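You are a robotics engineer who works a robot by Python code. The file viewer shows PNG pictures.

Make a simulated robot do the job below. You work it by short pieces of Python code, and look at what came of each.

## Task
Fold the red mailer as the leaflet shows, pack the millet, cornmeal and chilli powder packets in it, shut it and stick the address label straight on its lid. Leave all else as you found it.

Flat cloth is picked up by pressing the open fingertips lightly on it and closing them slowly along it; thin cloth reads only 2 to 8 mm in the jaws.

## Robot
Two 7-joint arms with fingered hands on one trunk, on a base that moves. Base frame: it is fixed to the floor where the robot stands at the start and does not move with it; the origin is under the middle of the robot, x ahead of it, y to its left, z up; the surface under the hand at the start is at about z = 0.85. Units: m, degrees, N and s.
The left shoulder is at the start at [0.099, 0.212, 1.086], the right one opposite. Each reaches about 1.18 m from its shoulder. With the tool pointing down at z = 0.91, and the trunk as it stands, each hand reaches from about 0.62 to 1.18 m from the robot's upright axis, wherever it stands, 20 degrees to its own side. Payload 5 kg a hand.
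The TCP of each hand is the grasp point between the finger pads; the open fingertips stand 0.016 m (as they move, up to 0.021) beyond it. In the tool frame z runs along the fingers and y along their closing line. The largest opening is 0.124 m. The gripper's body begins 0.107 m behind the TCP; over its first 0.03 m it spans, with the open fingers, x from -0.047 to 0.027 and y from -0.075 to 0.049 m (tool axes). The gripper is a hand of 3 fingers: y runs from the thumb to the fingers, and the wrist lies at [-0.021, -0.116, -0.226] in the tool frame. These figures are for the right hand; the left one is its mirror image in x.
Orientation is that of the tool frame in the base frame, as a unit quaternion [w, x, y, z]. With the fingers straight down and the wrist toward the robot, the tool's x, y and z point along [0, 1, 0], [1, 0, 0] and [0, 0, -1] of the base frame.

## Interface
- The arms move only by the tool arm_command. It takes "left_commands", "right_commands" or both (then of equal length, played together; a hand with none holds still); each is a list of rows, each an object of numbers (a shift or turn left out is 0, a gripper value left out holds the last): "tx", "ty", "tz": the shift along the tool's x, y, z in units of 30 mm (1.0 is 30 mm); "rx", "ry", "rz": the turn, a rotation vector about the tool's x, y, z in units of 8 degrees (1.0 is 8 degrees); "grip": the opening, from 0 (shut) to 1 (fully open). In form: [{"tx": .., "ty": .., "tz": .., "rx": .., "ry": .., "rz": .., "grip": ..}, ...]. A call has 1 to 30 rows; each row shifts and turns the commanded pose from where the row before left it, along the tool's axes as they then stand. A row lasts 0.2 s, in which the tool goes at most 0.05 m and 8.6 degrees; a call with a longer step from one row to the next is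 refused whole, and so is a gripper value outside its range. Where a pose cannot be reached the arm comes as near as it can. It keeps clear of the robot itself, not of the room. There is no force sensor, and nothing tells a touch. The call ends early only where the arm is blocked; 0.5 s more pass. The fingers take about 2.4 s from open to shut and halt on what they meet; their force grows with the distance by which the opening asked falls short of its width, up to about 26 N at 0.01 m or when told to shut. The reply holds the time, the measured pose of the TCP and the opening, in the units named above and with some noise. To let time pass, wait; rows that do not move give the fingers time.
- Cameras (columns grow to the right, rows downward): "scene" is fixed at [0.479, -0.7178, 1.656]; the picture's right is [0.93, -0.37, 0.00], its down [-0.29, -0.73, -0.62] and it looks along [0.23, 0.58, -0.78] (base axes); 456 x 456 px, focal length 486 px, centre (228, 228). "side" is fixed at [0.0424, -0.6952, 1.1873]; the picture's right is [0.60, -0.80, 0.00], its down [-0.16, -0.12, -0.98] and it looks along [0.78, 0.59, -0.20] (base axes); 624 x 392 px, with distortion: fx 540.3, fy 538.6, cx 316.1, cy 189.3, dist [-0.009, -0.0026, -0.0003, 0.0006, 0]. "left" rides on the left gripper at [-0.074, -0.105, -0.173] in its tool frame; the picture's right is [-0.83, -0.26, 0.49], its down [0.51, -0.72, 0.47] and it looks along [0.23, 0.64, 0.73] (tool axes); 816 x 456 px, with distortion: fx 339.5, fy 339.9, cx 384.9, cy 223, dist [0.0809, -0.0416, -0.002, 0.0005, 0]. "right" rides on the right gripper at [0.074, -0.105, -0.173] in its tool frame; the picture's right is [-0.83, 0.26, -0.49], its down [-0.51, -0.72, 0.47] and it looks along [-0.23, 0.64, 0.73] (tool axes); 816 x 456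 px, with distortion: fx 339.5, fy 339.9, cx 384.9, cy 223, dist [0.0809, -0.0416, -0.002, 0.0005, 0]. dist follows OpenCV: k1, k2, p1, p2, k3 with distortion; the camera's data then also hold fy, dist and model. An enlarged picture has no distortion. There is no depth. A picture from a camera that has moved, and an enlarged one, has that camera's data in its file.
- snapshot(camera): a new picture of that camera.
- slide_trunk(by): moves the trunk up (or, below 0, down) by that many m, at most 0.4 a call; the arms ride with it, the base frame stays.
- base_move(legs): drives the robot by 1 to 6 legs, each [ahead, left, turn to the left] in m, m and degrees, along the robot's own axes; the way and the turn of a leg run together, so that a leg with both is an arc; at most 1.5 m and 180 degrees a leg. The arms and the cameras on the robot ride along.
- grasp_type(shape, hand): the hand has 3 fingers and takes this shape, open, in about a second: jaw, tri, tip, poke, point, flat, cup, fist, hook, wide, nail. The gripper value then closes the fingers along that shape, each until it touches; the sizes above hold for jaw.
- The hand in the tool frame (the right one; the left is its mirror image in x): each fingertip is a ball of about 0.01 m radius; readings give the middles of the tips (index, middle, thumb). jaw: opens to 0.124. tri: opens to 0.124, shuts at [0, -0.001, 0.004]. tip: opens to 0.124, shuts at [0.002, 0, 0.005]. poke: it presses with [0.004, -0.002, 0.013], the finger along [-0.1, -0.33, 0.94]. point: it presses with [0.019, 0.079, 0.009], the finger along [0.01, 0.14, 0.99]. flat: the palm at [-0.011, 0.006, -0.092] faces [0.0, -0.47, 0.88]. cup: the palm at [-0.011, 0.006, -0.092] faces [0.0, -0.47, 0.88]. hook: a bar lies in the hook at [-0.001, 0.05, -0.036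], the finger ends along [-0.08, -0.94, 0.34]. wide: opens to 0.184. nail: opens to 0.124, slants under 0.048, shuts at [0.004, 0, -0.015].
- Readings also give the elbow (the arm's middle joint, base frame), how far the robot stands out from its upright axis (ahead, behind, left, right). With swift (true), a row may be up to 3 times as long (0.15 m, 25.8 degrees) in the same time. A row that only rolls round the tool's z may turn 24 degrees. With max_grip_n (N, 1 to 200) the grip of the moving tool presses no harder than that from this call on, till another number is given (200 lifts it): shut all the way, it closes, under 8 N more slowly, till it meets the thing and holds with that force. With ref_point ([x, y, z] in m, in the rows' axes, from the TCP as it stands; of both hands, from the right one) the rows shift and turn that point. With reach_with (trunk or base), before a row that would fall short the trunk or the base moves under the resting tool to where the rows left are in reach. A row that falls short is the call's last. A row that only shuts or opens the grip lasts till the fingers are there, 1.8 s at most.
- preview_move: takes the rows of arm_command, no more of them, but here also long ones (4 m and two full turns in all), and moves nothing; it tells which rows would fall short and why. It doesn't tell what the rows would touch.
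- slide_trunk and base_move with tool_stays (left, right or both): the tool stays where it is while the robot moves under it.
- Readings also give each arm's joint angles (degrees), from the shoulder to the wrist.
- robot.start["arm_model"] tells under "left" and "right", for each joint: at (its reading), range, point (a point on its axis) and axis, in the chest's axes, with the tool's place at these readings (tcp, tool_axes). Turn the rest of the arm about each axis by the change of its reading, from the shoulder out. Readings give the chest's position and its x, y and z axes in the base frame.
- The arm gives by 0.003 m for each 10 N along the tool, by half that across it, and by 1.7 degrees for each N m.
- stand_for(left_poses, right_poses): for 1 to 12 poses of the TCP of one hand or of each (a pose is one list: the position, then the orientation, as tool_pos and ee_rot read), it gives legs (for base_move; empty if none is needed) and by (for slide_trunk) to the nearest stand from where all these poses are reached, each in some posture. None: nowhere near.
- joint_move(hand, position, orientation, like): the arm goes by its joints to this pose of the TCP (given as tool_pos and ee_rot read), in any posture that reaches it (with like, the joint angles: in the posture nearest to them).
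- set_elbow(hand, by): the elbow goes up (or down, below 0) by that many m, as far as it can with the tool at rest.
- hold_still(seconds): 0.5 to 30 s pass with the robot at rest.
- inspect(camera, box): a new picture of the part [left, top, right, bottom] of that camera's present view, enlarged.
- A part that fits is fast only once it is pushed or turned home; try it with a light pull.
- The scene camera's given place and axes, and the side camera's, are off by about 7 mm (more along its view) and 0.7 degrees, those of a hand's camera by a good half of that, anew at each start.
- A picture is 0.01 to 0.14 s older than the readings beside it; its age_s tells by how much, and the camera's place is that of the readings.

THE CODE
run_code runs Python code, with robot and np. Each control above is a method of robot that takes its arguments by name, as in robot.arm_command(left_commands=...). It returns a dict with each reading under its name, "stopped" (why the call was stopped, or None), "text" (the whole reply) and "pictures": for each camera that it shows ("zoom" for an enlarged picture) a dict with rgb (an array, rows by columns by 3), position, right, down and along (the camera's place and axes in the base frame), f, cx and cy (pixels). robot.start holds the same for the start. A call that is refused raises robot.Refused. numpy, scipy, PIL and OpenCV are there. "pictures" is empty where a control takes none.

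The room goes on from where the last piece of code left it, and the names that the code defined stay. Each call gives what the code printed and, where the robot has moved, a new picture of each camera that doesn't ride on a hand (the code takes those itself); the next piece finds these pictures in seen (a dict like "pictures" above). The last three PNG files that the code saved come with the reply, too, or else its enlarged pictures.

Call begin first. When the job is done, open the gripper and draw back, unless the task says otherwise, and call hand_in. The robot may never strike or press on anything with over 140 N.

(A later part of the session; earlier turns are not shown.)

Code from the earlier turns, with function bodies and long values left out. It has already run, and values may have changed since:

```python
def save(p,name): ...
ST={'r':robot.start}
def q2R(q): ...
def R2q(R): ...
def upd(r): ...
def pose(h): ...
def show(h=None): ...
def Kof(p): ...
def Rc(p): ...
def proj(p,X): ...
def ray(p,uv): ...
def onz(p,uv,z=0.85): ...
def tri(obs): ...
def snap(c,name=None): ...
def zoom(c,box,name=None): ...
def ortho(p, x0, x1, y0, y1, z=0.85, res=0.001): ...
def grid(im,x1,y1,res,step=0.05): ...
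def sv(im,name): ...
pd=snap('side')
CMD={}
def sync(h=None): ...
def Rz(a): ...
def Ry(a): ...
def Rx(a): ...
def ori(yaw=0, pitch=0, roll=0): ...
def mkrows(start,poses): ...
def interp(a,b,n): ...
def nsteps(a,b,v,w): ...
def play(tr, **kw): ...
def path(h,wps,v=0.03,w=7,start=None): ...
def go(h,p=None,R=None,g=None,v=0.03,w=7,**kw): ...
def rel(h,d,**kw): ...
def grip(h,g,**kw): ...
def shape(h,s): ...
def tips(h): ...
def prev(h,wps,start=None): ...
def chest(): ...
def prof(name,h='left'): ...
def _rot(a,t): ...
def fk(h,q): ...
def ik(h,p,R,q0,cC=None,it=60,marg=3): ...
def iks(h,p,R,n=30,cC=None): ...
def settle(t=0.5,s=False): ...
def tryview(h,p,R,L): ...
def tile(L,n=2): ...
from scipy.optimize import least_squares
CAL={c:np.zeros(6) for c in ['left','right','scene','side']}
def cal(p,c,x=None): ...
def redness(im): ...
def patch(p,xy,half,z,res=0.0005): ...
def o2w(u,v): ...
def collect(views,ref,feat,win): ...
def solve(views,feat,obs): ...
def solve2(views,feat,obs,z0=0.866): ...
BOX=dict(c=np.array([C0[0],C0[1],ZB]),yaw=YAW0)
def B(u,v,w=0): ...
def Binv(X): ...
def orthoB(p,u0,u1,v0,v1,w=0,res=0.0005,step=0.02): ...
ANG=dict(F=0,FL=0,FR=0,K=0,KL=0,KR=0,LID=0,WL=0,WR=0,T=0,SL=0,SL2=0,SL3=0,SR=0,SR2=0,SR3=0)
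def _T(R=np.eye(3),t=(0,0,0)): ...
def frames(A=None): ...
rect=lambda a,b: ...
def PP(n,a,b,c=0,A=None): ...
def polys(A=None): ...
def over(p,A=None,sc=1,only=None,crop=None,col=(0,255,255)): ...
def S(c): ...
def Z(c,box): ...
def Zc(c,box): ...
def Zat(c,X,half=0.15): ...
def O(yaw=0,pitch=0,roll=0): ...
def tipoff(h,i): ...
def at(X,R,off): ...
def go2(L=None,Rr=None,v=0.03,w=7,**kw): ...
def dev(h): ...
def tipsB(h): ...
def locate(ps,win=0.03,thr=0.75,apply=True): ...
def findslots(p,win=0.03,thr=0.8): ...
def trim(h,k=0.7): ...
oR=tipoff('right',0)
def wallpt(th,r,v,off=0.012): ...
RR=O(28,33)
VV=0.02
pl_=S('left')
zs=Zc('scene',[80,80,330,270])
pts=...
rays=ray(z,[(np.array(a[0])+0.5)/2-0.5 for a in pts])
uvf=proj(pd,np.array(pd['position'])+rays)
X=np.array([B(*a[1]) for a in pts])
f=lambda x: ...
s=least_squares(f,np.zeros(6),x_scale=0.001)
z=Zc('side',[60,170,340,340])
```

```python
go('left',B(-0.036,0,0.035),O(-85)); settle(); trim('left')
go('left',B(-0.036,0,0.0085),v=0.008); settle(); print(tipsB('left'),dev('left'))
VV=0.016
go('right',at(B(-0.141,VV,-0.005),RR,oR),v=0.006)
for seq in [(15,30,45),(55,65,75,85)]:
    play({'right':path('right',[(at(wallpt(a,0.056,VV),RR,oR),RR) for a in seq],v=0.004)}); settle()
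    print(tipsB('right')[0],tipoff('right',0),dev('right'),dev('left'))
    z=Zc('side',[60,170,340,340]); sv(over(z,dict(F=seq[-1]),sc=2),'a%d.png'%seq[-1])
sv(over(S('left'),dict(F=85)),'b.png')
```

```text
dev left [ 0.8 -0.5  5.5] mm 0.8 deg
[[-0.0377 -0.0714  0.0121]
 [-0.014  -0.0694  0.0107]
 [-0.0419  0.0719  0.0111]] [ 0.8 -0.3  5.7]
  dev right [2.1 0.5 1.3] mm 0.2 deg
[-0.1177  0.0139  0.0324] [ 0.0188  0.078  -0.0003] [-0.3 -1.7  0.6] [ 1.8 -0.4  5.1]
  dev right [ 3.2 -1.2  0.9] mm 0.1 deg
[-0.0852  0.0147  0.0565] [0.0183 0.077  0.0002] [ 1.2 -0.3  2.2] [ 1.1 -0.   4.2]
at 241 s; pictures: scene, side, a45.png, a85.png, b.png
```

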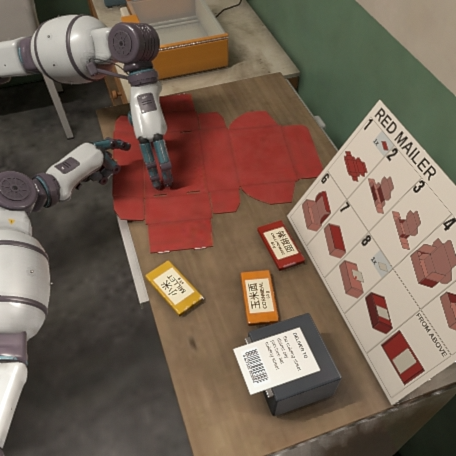

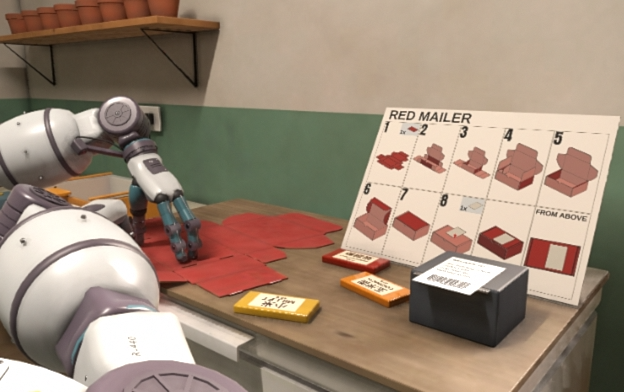

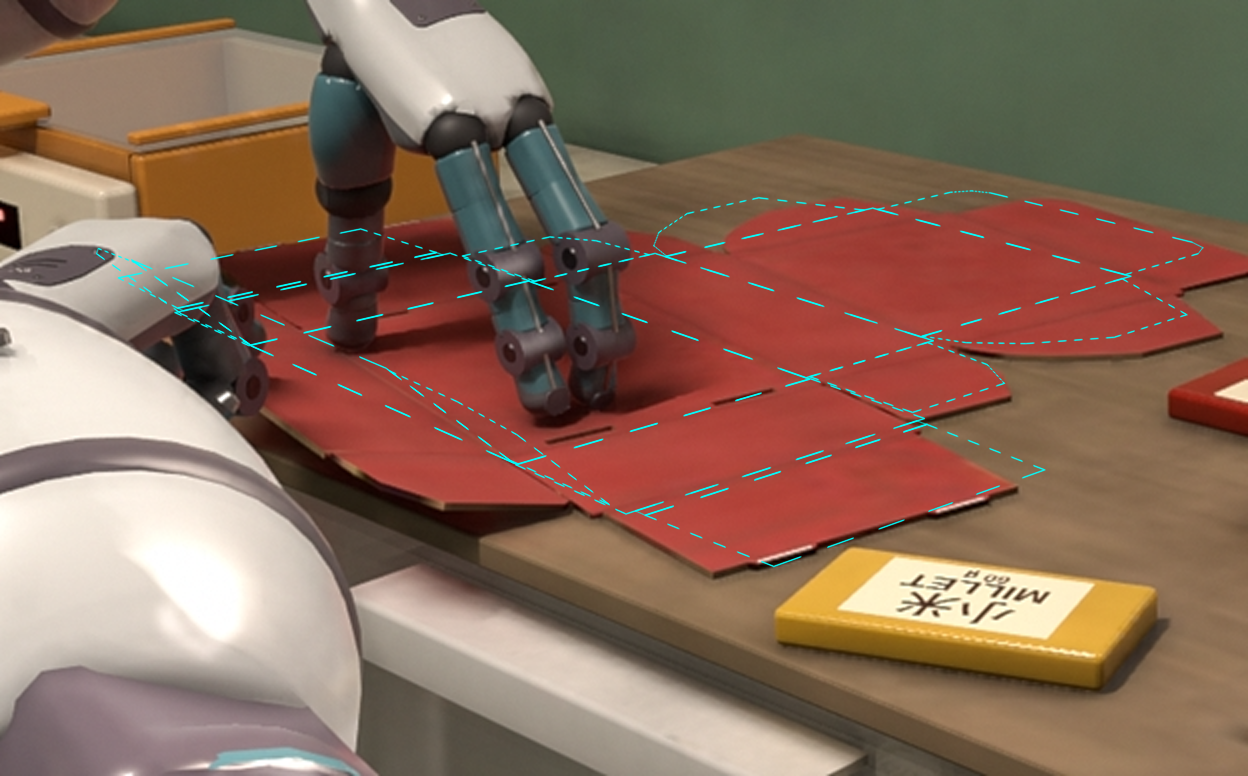

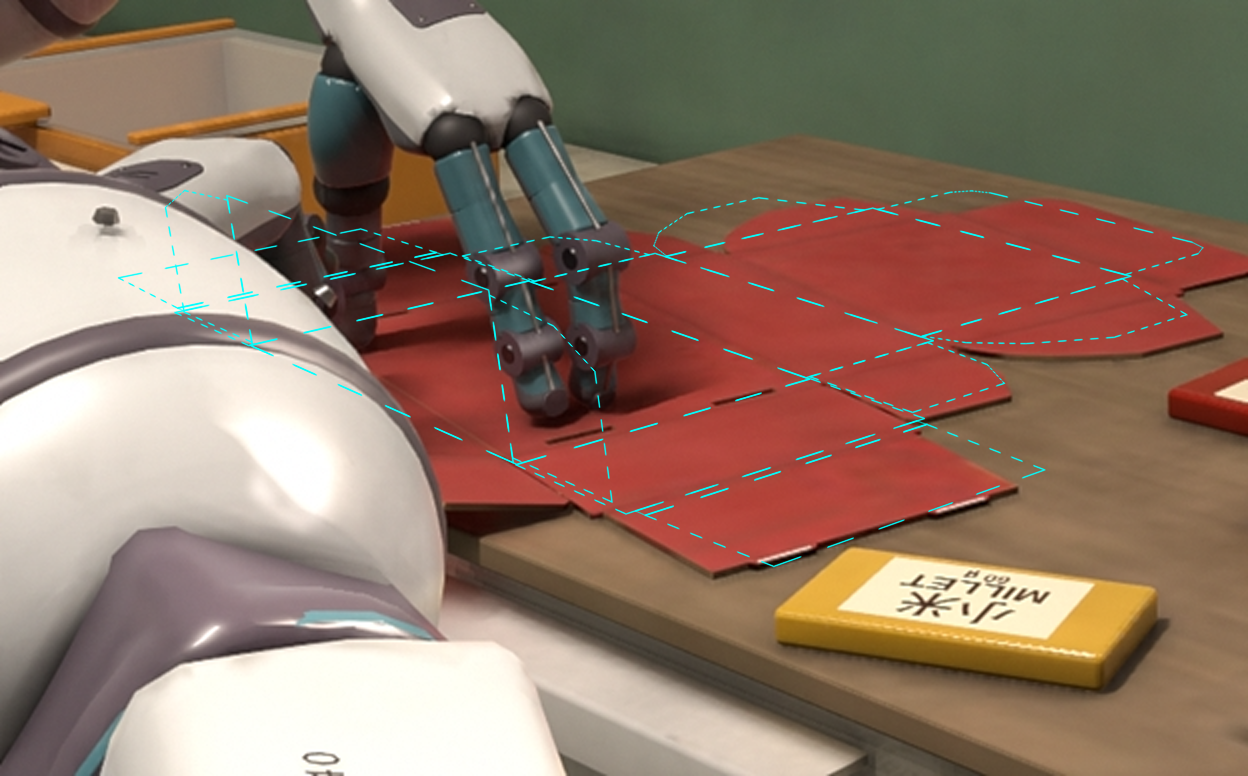

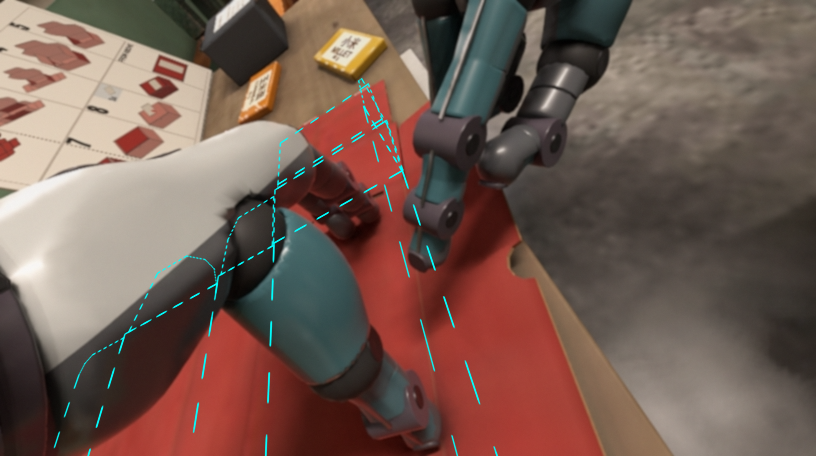

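```python
go('right',at(B(-0.18,0,0.08),RR,oR),v=0.02); rel('left',[0,0,0.05],v=0.015); settle()
zs=Zc('scene',[80,80,330,270]); pl_=S('left')
BOX['c']=B(0.008,-0.004); BOX['yaw']-=7
locate([pl_,zs],0.015,0.75); locate([pl_,zs],0.006,0.75)
ANG['F']=14
z=Zc('side',[60,170,360,350]); sv(over(z,sc=2),'a.png'); sv(over(zs,sc=2),'b.png'); sv(over(pl_),'c.png')
```

```text
[(3, [0.0045, 0.003], 0.94), (0, [0.008, 0.005], 0.83), (2, [0.006, 0.005], 0.93), (3, [0.005, 0.0055], 0.93)]
shift [ 0.0065  0.005  -0.6788] res 0.0024
{'c': array([0.6772, 0.0942, 0.8659]), 'yaw': np.float64(-14.64011589388971)}
[(3, [-0.001, -0.0025], 0.94), (0, [0.0005, 0.0005], 0.82), (2, [0.0005, 0.0005], 0.93), (3, [-0.0005, 0.0], 0.93)]
shift [-0.     -0.     -0.0907] res 0.0026
{'c': array([0.6772, 0.0942, 0.8659]), 'yaw': np.float64(-14.730814494999512)}
at 247 s; pictures: scene, side, a.png, b.png, c.png
```

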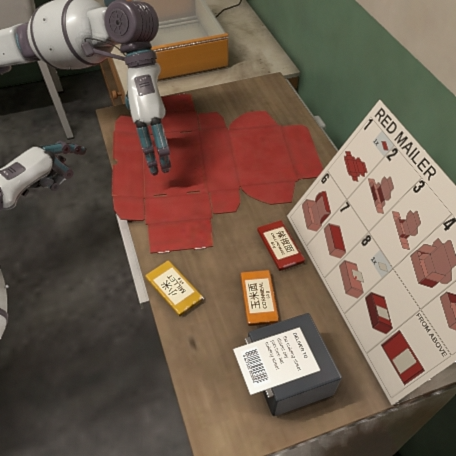

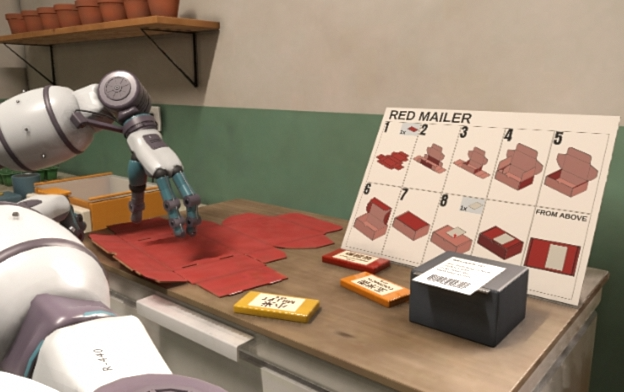

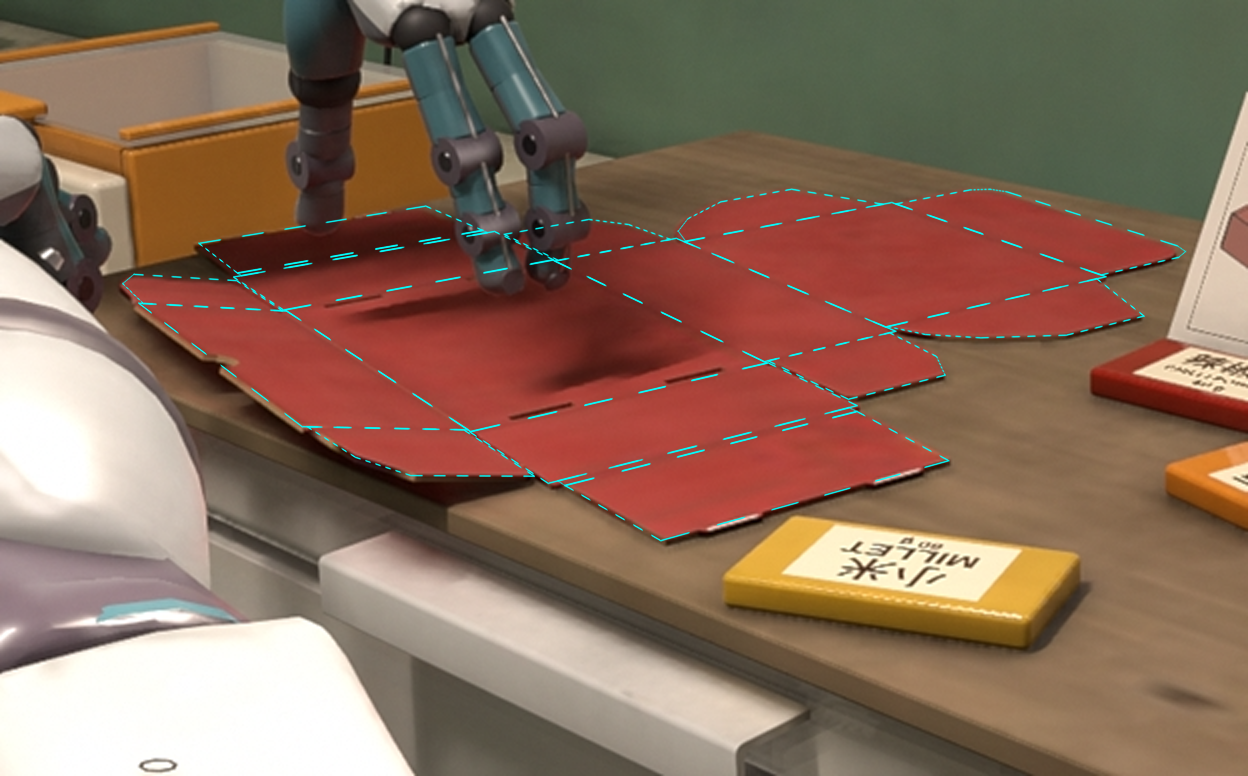

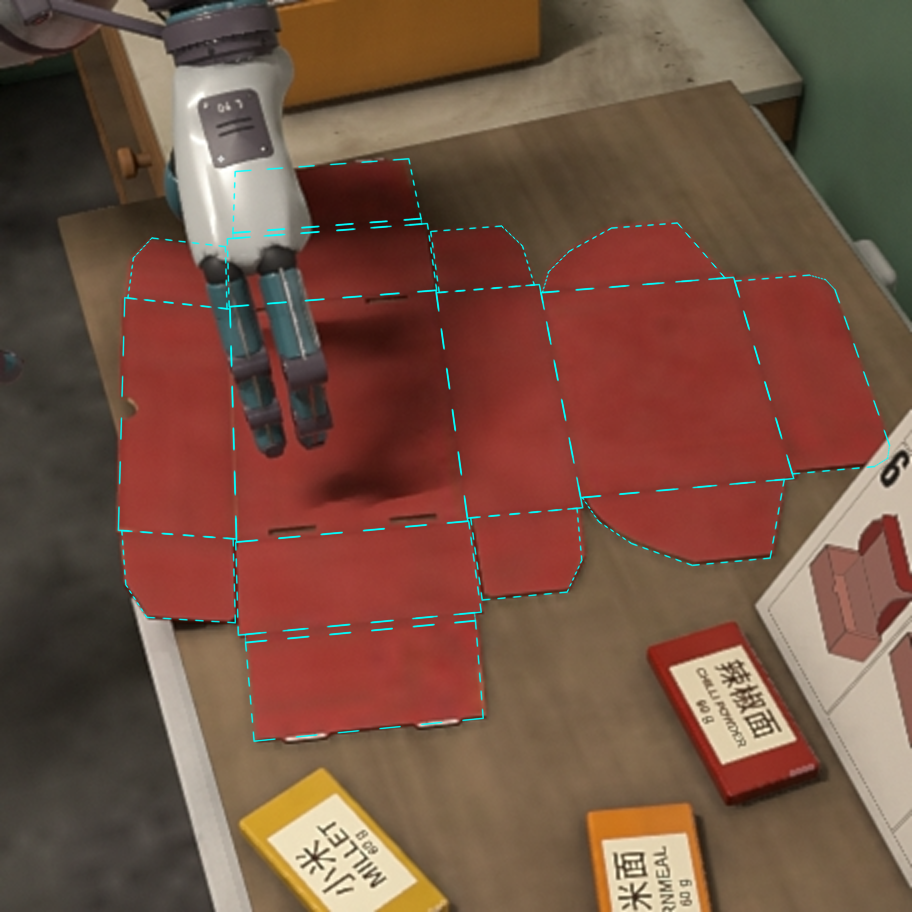

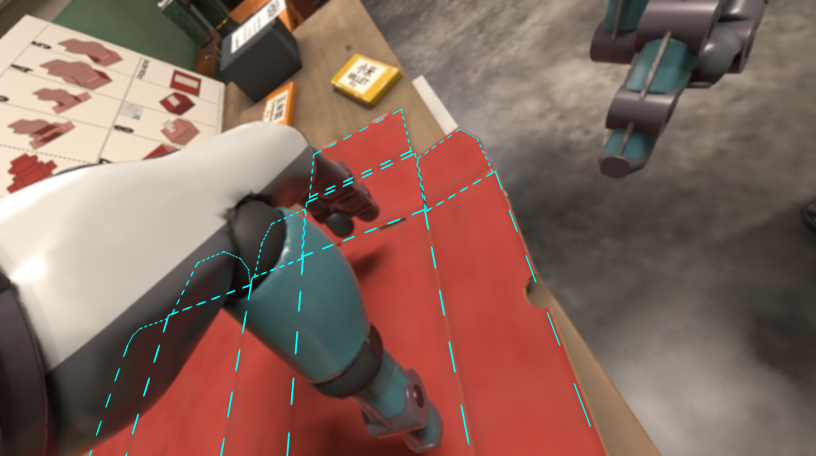

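```python
shape('left','poke'); shape('right','poke'); 
oL=np.array([-0.0041,0.0014,0.0037]); oR=np.array([0.005,0.001,0.004])
RL,RR=ori(-13,15),ori(7,15)
pL,pR=B(0.080,0.215),B(0.078,-0.215)
up=lambda w:np.array([0,0,w])
go('left',at(pL+up(0.08),RL,oL),RL); go('right',at(pR+up(0.08),RR,oR),RR); settle(); trim('left');trim('right')
go2((at(pL+up(0.004),RL,oL),RL),(at(pR+up(0.004),RR,oR),RR),v=0.01); settle(); print(tipsB('left')[0],dev('left'),tipsB('right')[0],dev('right'))
pR2=B(0.071,-0.215); dirv=Rz(-2.7)@np.array([0,1,0]); pL2=pR2+0.43*dirv; print(pL,pL2,pR2)
go2((at(pL2+up(0.004),RL,oL),RL),(at(pR2+up(0.004),RR,oR),RR),v=0.004); settle(); print(dev('left'),dev('right'))
go2((CMD['left'][0]+[0.004,0,0.01],),(CMD['right'][0]+[0.004,0,0.01],),v=0.005)
go2((CMD['left'][0]+[-0.03,0,0.08],),(CMD['right'][0]+[-0.03,0,0.08],)); settle()
BOX['yaw']=-2.7; BOX['c']=(pL2+pR2)/2-Rz(-2.7)@np.array([0.071,0,0])
pl_,pr_=S('left'),S('right'); locate([pl_,pr_],0.02)
sv(over(pr_),'a.png'); sv(over(pl_),'b.png')
```

```text
dev right [ 2.4 -0.9 -0.3] mm 0.3 deg
  dev right [ 1.3 -0.6  2.2] mm 0.3 deg
[0.08   0.2152 0.006 ] [-0.6  0.1  1.6] [ 0.0801 -0.2163  0.0063] [ 1.3 -0.8  2.2]
[0.8093 0.2818 0.8659] [0.7115 0.2977 0.8659] [ 0.6912 -0.1318  0.8659]
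  dev left [ 0.5 -2.8 -0.1] mm 0.2 deg
[ 0.3 -2.8 -0.1] [-0.4 -0.7  1.8]
  dev right [-2.  -0.9  1.6] mm 0.3 deg
[(0, [-0.0, 0.003], 0.98), (1, [-0.0015, 0.004], 0.98), (2, [-0.0025, 0.003], 0.97), (3, [-0.004, 0.0045], 0.97)]
shift [-0.002   0.0036 -0.7592] res 0.0008
{'c': array([0.6286, 0.09  , 0.8659]), 'yaw': np.float64(-3.459206821525541)}
at 271 s; pictures: scene, side, a.png, b.png
```

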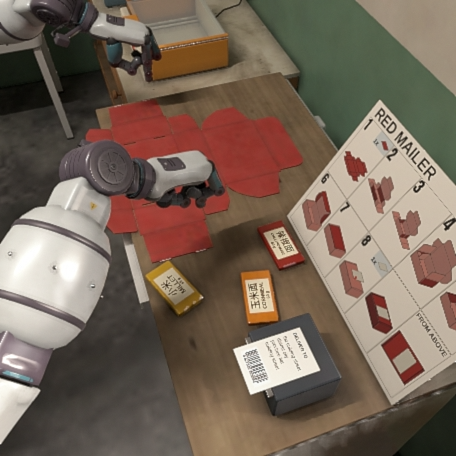

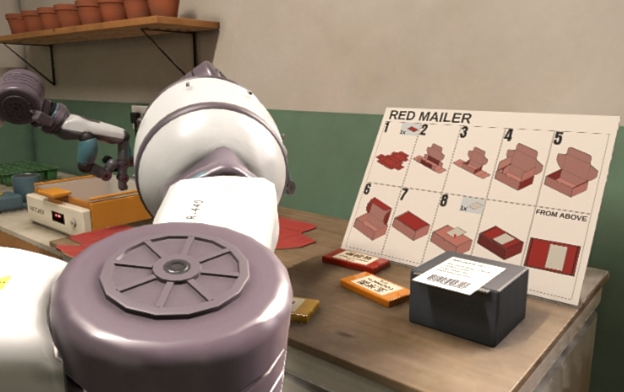

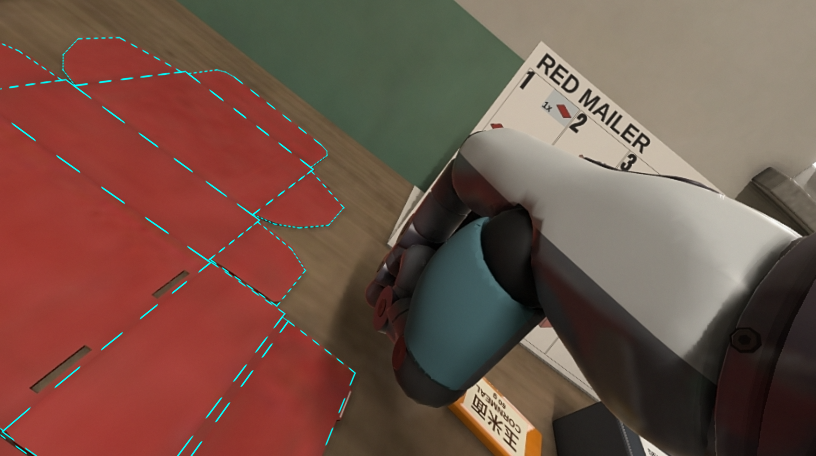

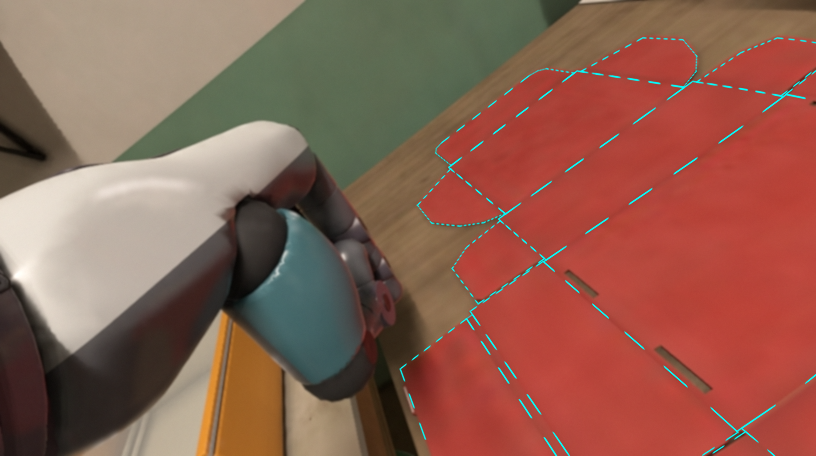

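```python
def basemove(dx,dy,dth=0,**kw):
    r=upd(robot.base_move(legs=[[dx,dy,dth]],**kw)); settle(1.0,True); print(ST['r']['robot x, y, heading'])
go2((CMD['left'][0]+[0,0,0.04],),(CMD['right'][0]+[0,0,0.04],))
basemove(-0.09,0)
shape('right','point'); shape('left','jaw'); grip('left',0.8); settle()
oR=tipoff('right',0); print(ST['r']['left_fingertips'],oR)
RR=O(20,55); VV=0.016
wp=[(at(B(-0.17,0,0.09),RR,oR),RR),(at(B(-0.17,0,-0.015),RR,oR),RR),(at(B(-0.122,VV,-0.015),RR,oR),RR)]+[(at(wallpt(a,0.052,VV),RR,oR),RR) for a in (30,60,90,120)]
print(prev('right',wp)); print(prev('left',[(B(-0.05,0,0.05),O(-85,1)),(B(-0.05,0,0.005),O(-85,1)),(B(0,0,0.005),O(-85,1))]))
```

```text
dev left [ 2.3 -2.6 -0.6] mm 0.2 deg
  dev right [ 0.2 -0.8  2.5] mm 0.4 deg
[-0.2987, 0.0848, -0.3]
[[-0.0081, 0.059, 0.0049], [0.0158, 0.0594, 0.0047], [0.0009, -0.0606, 0.0033]] [0.0184 0.0723 0.004 ]
every row is in reach
right fingertips at the last pose, as now bent (base frame): [[0.576, 0.109, 0.915], [0.483, 0.048, 0.89], [0.527, 0.1, 0.907]]
every row is in reach
left fingertips at the last pose, as now bent (base frame): [[0.622, 0.032, 0.867], [0.646, 0.032, 0.867], [0.627, 0.151, 0.866]]
at 280 s; pictures: scene, side
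```

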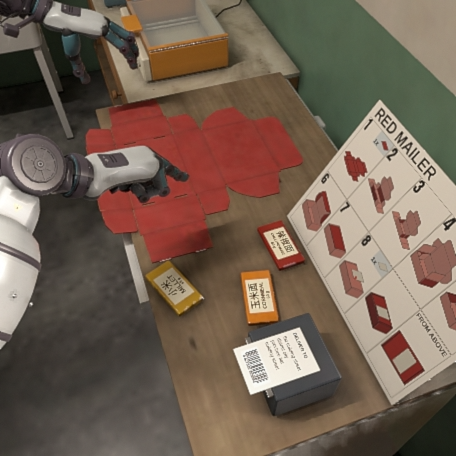

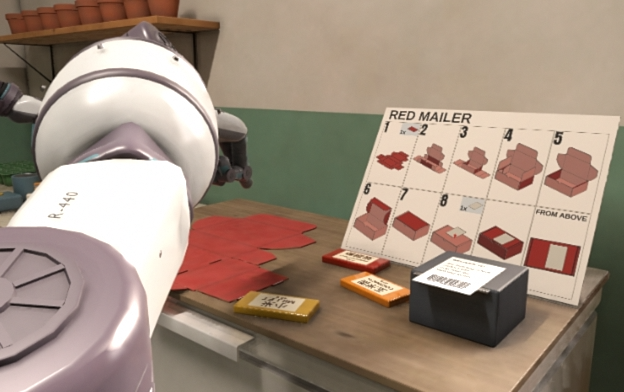

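```python
play({'right':path('right',[(B(-0.2,-0.08,0.13),O(15,30)),wp[0]])}); 
go('left',B(-0.05,0,0.06),O(-86,1)); settle(0.8); trim('left'); trim('right'); oR=tipoff('right',0)
go('left',B(-0.05,0,0.013),v=0.01); go('left',B(-0.05,0,0.005),v=0.003); settle(); print(tipsB('left'),dev('left'),ST['r']['left_fingertips'])
play({'right':path('right',[(at(B(-0.17,0,-0.015),RR,oR),RR)],v=0.02)})
go('right',at(B(-0.122,VV,-0.015),RR,oR),v=0.008); settle(); print(tipsB('right'),dev('right'))
for seq in [(15,22,30),(38,45)]:
    play({'right':path('right',[(at(wallpt(a,0.052,VV,0.0125),RR,oR),RR) for a in seq],v=0.003)}); settle()
    print(tipsB('right')[0],tipoff('right',0),dev('right'),dev('left'))
    sv(over(S('left'),dict(F=seq[-1])),'a%d.png'%seq[-1])
z=Zc('side',[60,170,340,340]); sv(over(z,dict(F=seq[-1]),sc=2),'b.png')
```

```text
dev left [ 2.8  0.4 -0.1] mm 0.4 deg
  dev left [-1.6 -1.4  1.8] mm 0.1 deg
  dev left [-1.7 -1.9  8.5] mm 0.4 deg
[[-0.0557 -0.0574  0.009 ]
 [-0.0321 -0.06    0.0104]
 [-0.0554  0.0599  0.009 ]] [-1.6 -1.6  8.5] [[-0.0078, 0.0552, 0.0051], [0.0156, 0.0594, 0.0038], [0.0, -0.0618, 0.0037]]
[[-0.1222  0.016  -0.0148]
 [-0.2114 -0.05   -0.0387]
 [-0.1706  0.0037 -0.0241]] [-0.3  0.1  0.2]
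[-0.1225  0.0156  0.0197] [0.0175 0.0757 0.    ] [-0.7  0.8 -0.5] [-1.7 -1.2  9.1]
[-0.1164  0.0172  0.0333] [0.0191 0.0778 0.0005] [-1.3  0.1 -0.9] [-1.6 -1.2  9.1]
at 302 s; pictures: scene, side, a30.png, a45.png, b.png
```

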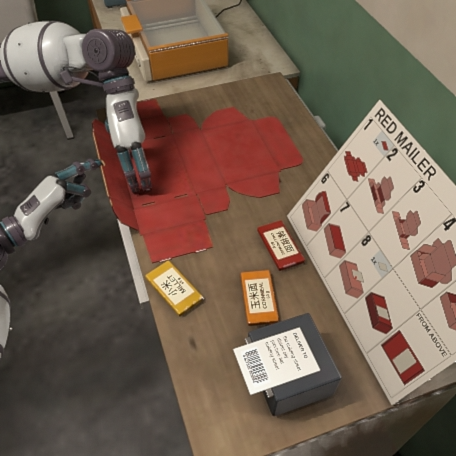

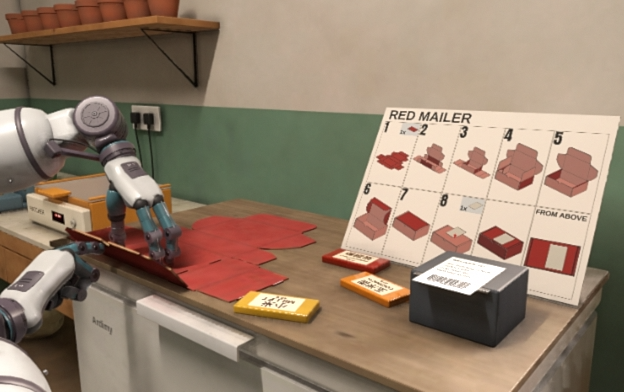

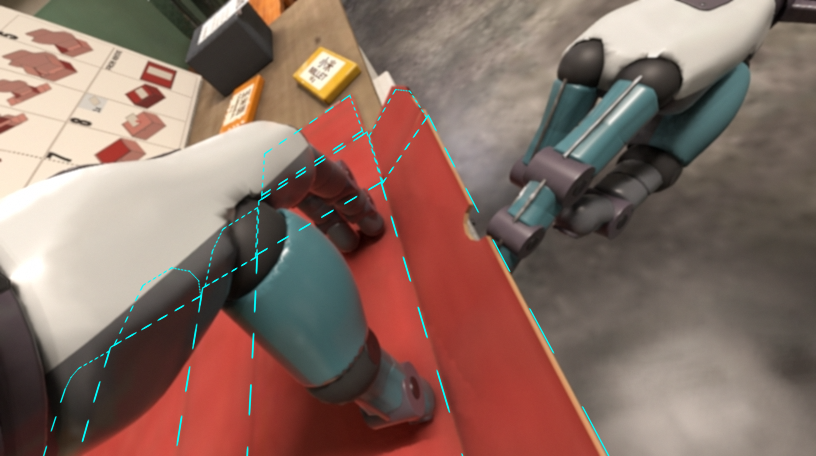

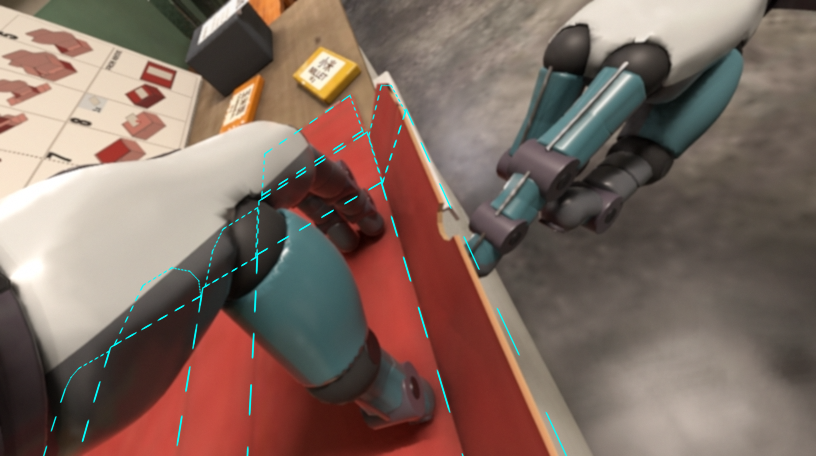

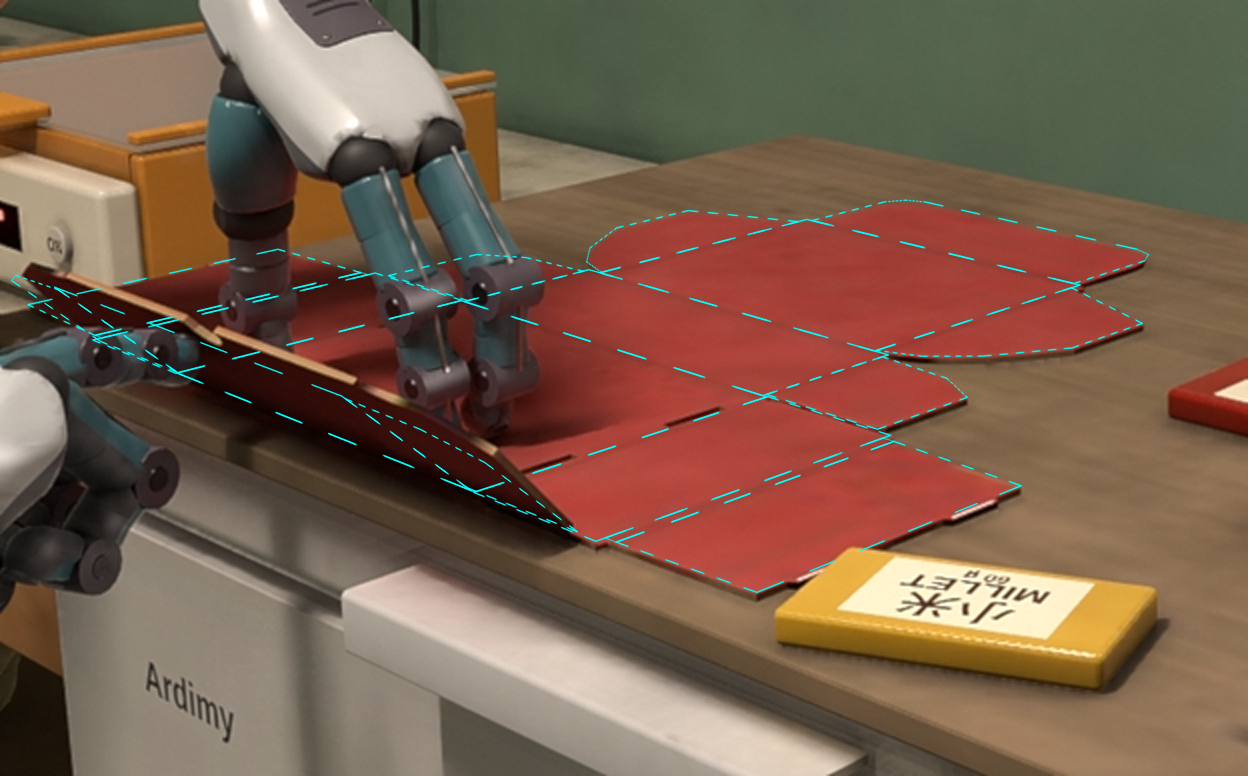

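```python
play({'right':path('right',[(at(wallpt(a,0.051,VV,0.0125),RR,oR),RR) for a in (55,65,75)],v=0.003)}); settle()
print(tipsB('right')[0],tipoff('right',0),dev('right'),dev('left'))
z1=Zc('side',[60,170,260,300]); sv(over(z1,dict(F=80),sc=2,only=['F','FR','FL','SR']),'a.png')
go('right',at(wallpt(30,0.051,VV,0.0125),RR,oR),v=0.006); settle(2)
z2=Zc('side',[60,170,260,300]); sv(over(z2,dict(F=60),sc=2,only=['F','FR','FL','SR']),'b.png')
def fitang(p,items,keys,sc=1):
    def f(x):
        A=dict(zip(keys,x)); return np.concatenate([proj(p,PP(n,a,b,0,A))[0]-((np.array(uv)+0.5)/sc-0.5) for n,a,b,uv in items])
    s=least_squares(f,[ANG[k]+1. for k in keys]); print(dict(zip(keys,s.x.round(1))),s.fun.round(1)); return dict(zip(keys,s.x))
```

```text
dev right [-1.7  1.7 -0.8] mm 0.4 deg
[-0.0965  0.0183  0.0512] [0.0186 0.0775 0.0005] [-1.6  1.8 -0.9] [-1.6 -1.2  9. ]
at 309 s; pictures: scene, side, a.png, b.png
```

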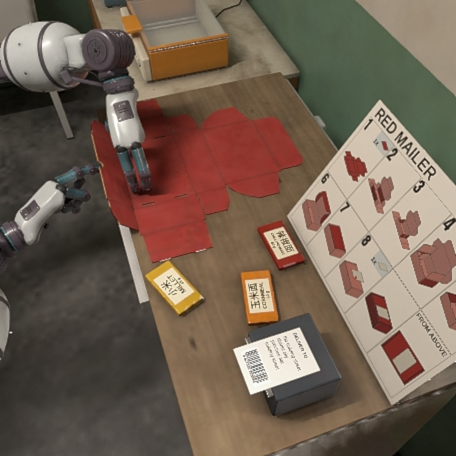

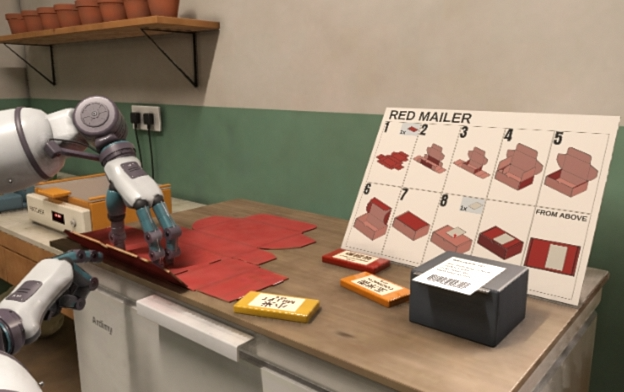

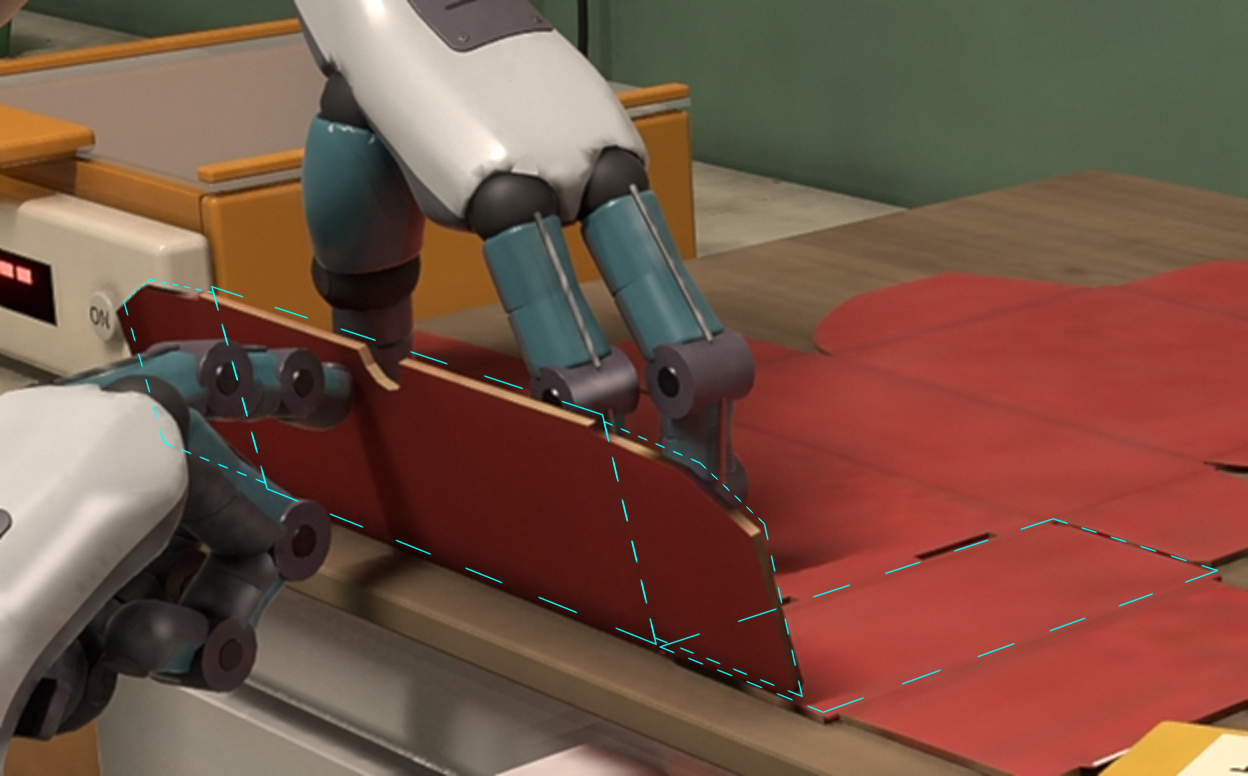

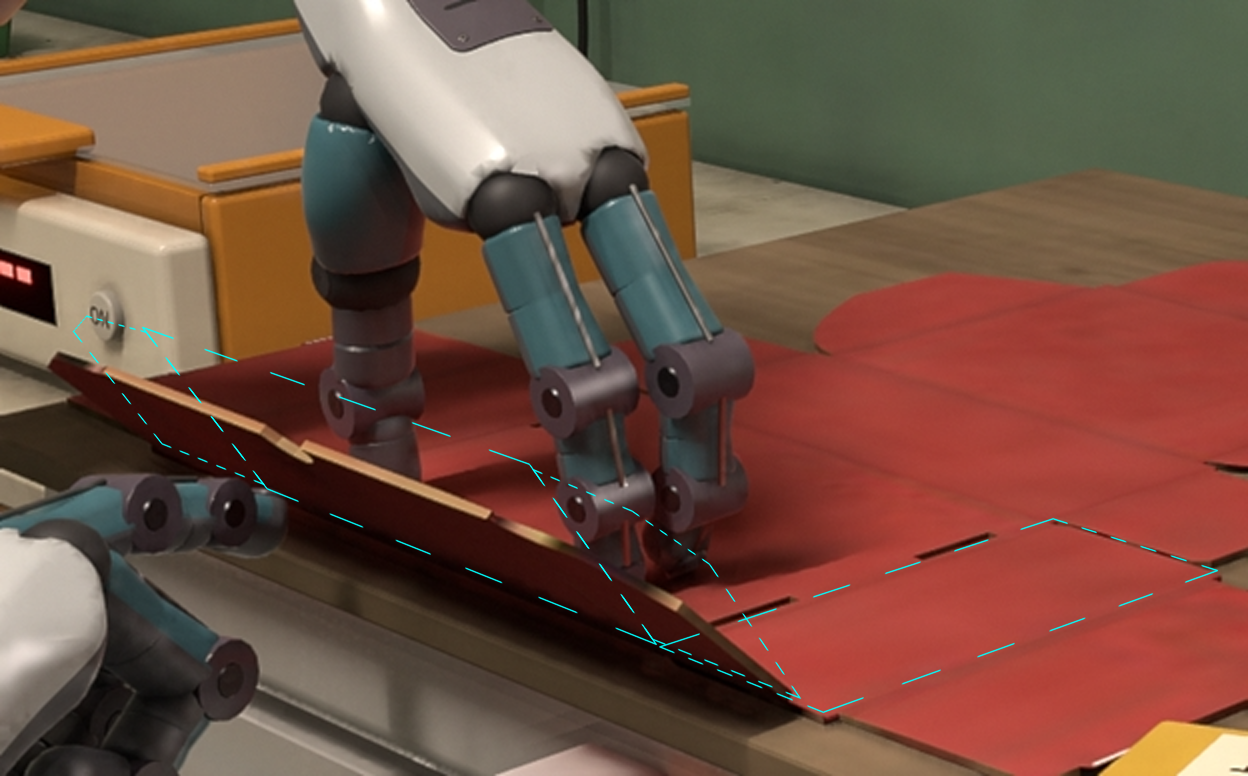

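```python
ANG['F']=60
fitang(z1,[('F',0.069,0.1045,(598,419))],['F'],2); fitang(z2,[('F',0.069,0.1045,(493,513))],['F'],2)
go('right',at(B(-0.15,VV,0.0),RR,oR),v=0.006); settle(5)
z2=Zc('side',[60,170,260,300]); sv(over(z2,dict(F=45),sc=2,only=['F','FR','FL','SR']),'b.png')
```

```text
{'F': np.float64(78.7)} [-0.6 -1.2]
{'F': np.float64(47.0)} [-2.3 -1.7]
at 315 s; pictures: scene, side, b.png
```

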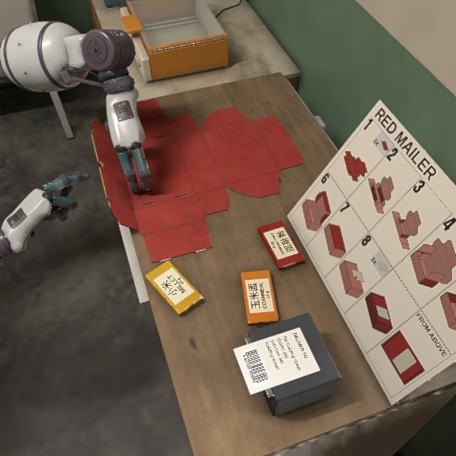

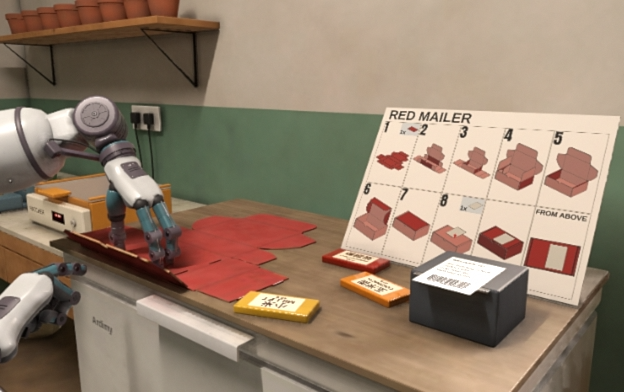

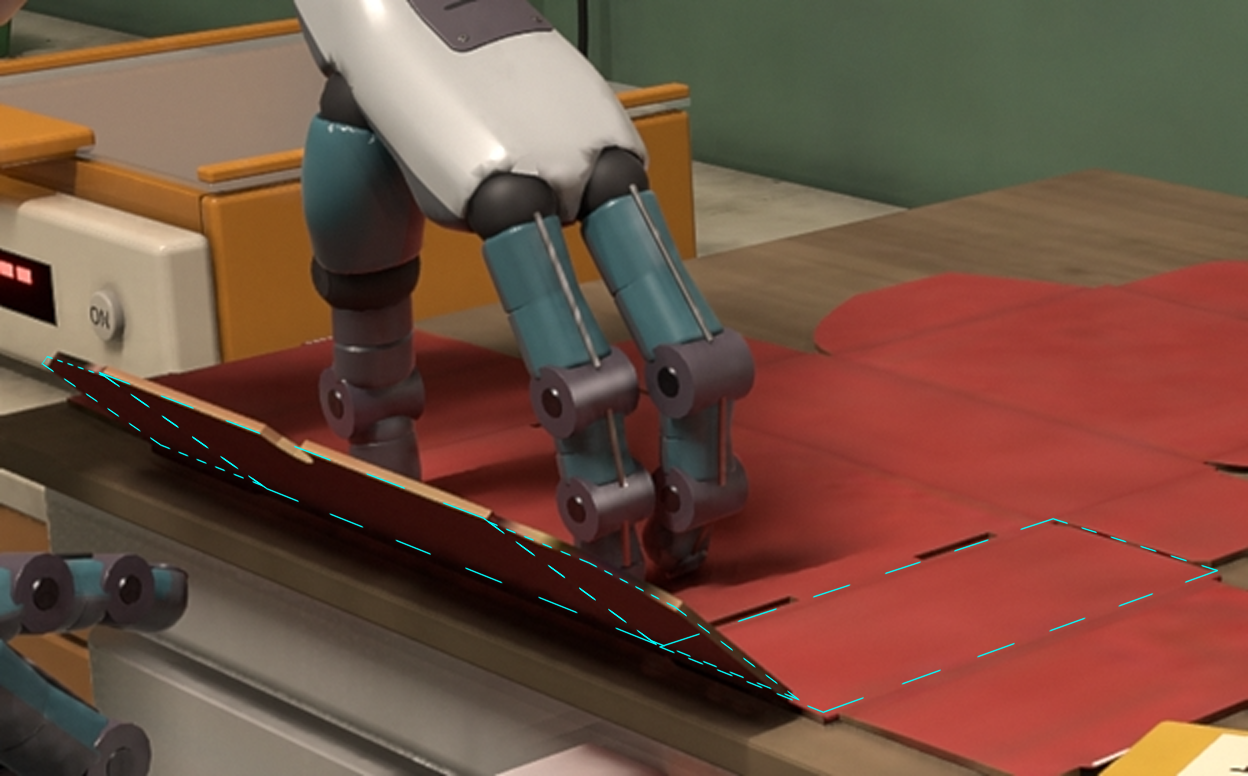

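```python
ANG['F']=47
rel('left',[0,0,0.025],v=0.008); go('left',B(0.02,0,0.03),v=0.02); go('left',B(0.02,0,0.014),v=0.008); go('left',B(0.02,0,0.005),v=0.003); settle(); print(tipsB('left'),dev('left'))
def RRa(a): return O(20,np.interp(a,[60,130],[55,30]))
def foldF(seq,r=0.051,v=0.004):
    play({'right':path('right',[(at(wallpt(a,r,VV,0.0125),RRa(a),oR),RRa(a)) for a in seq],v=v)}); settle()
    print(seq[-1],tipsB('right')[0],tipoff('right',0),dev('right'),dev('left'))
foldF([40,55,70,85,100]); sv(over(S('left'),dict(F=103)),'a.png')
foldF([110,122]); z1=Zc('side',[60,170,260,300]); sv(over(z1,dict(F=125),sc=2,only=['F','FR','FL','SR']),'b.png'); pl1=S('left')
foldF([100,80,55],v=0.008); z2=Zc('side',[60,170,260,300]); sv(over(z2,dict(F=85),sc=2,only=['F','FR','FL','SR']),'c.png')
```

```text
dev left [-2.  -2.3  8. ] mm 0.5 deg
[[ 0.0147 -0.0614  0.0101]
 [ 0.0387 -0.0601  0.0088]
 [ 0.0142  0.059   0.0088]] [-1.8 -2.   8.3]
100 [-0.0731  0.0181  0.0622] [ 0.0192  0.0802 -0.0013] [-1.7  0.3  0.4] [-1.1 -0.6  8.9]
  dev right [-2.5  1.2  2.9] mm 0.7 deg
122 [-0.0542  0.0183  0.0585] [0.0186 0.0769 0.0005] [-2.3  1.2  2.9] [-1.  -0.4  8.6]
  dev right [-0.9  0.3  3.3] mm 0.4 deg
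55 [-0.1107  0.0166  0.0445] [ 0.0189  0.0776 -0.0001] [-0.9  0.4  3. ] [-1.2 -0.4  9. ]
at 331 s; pictures: scene, side, a.png, b.png, c.png
```

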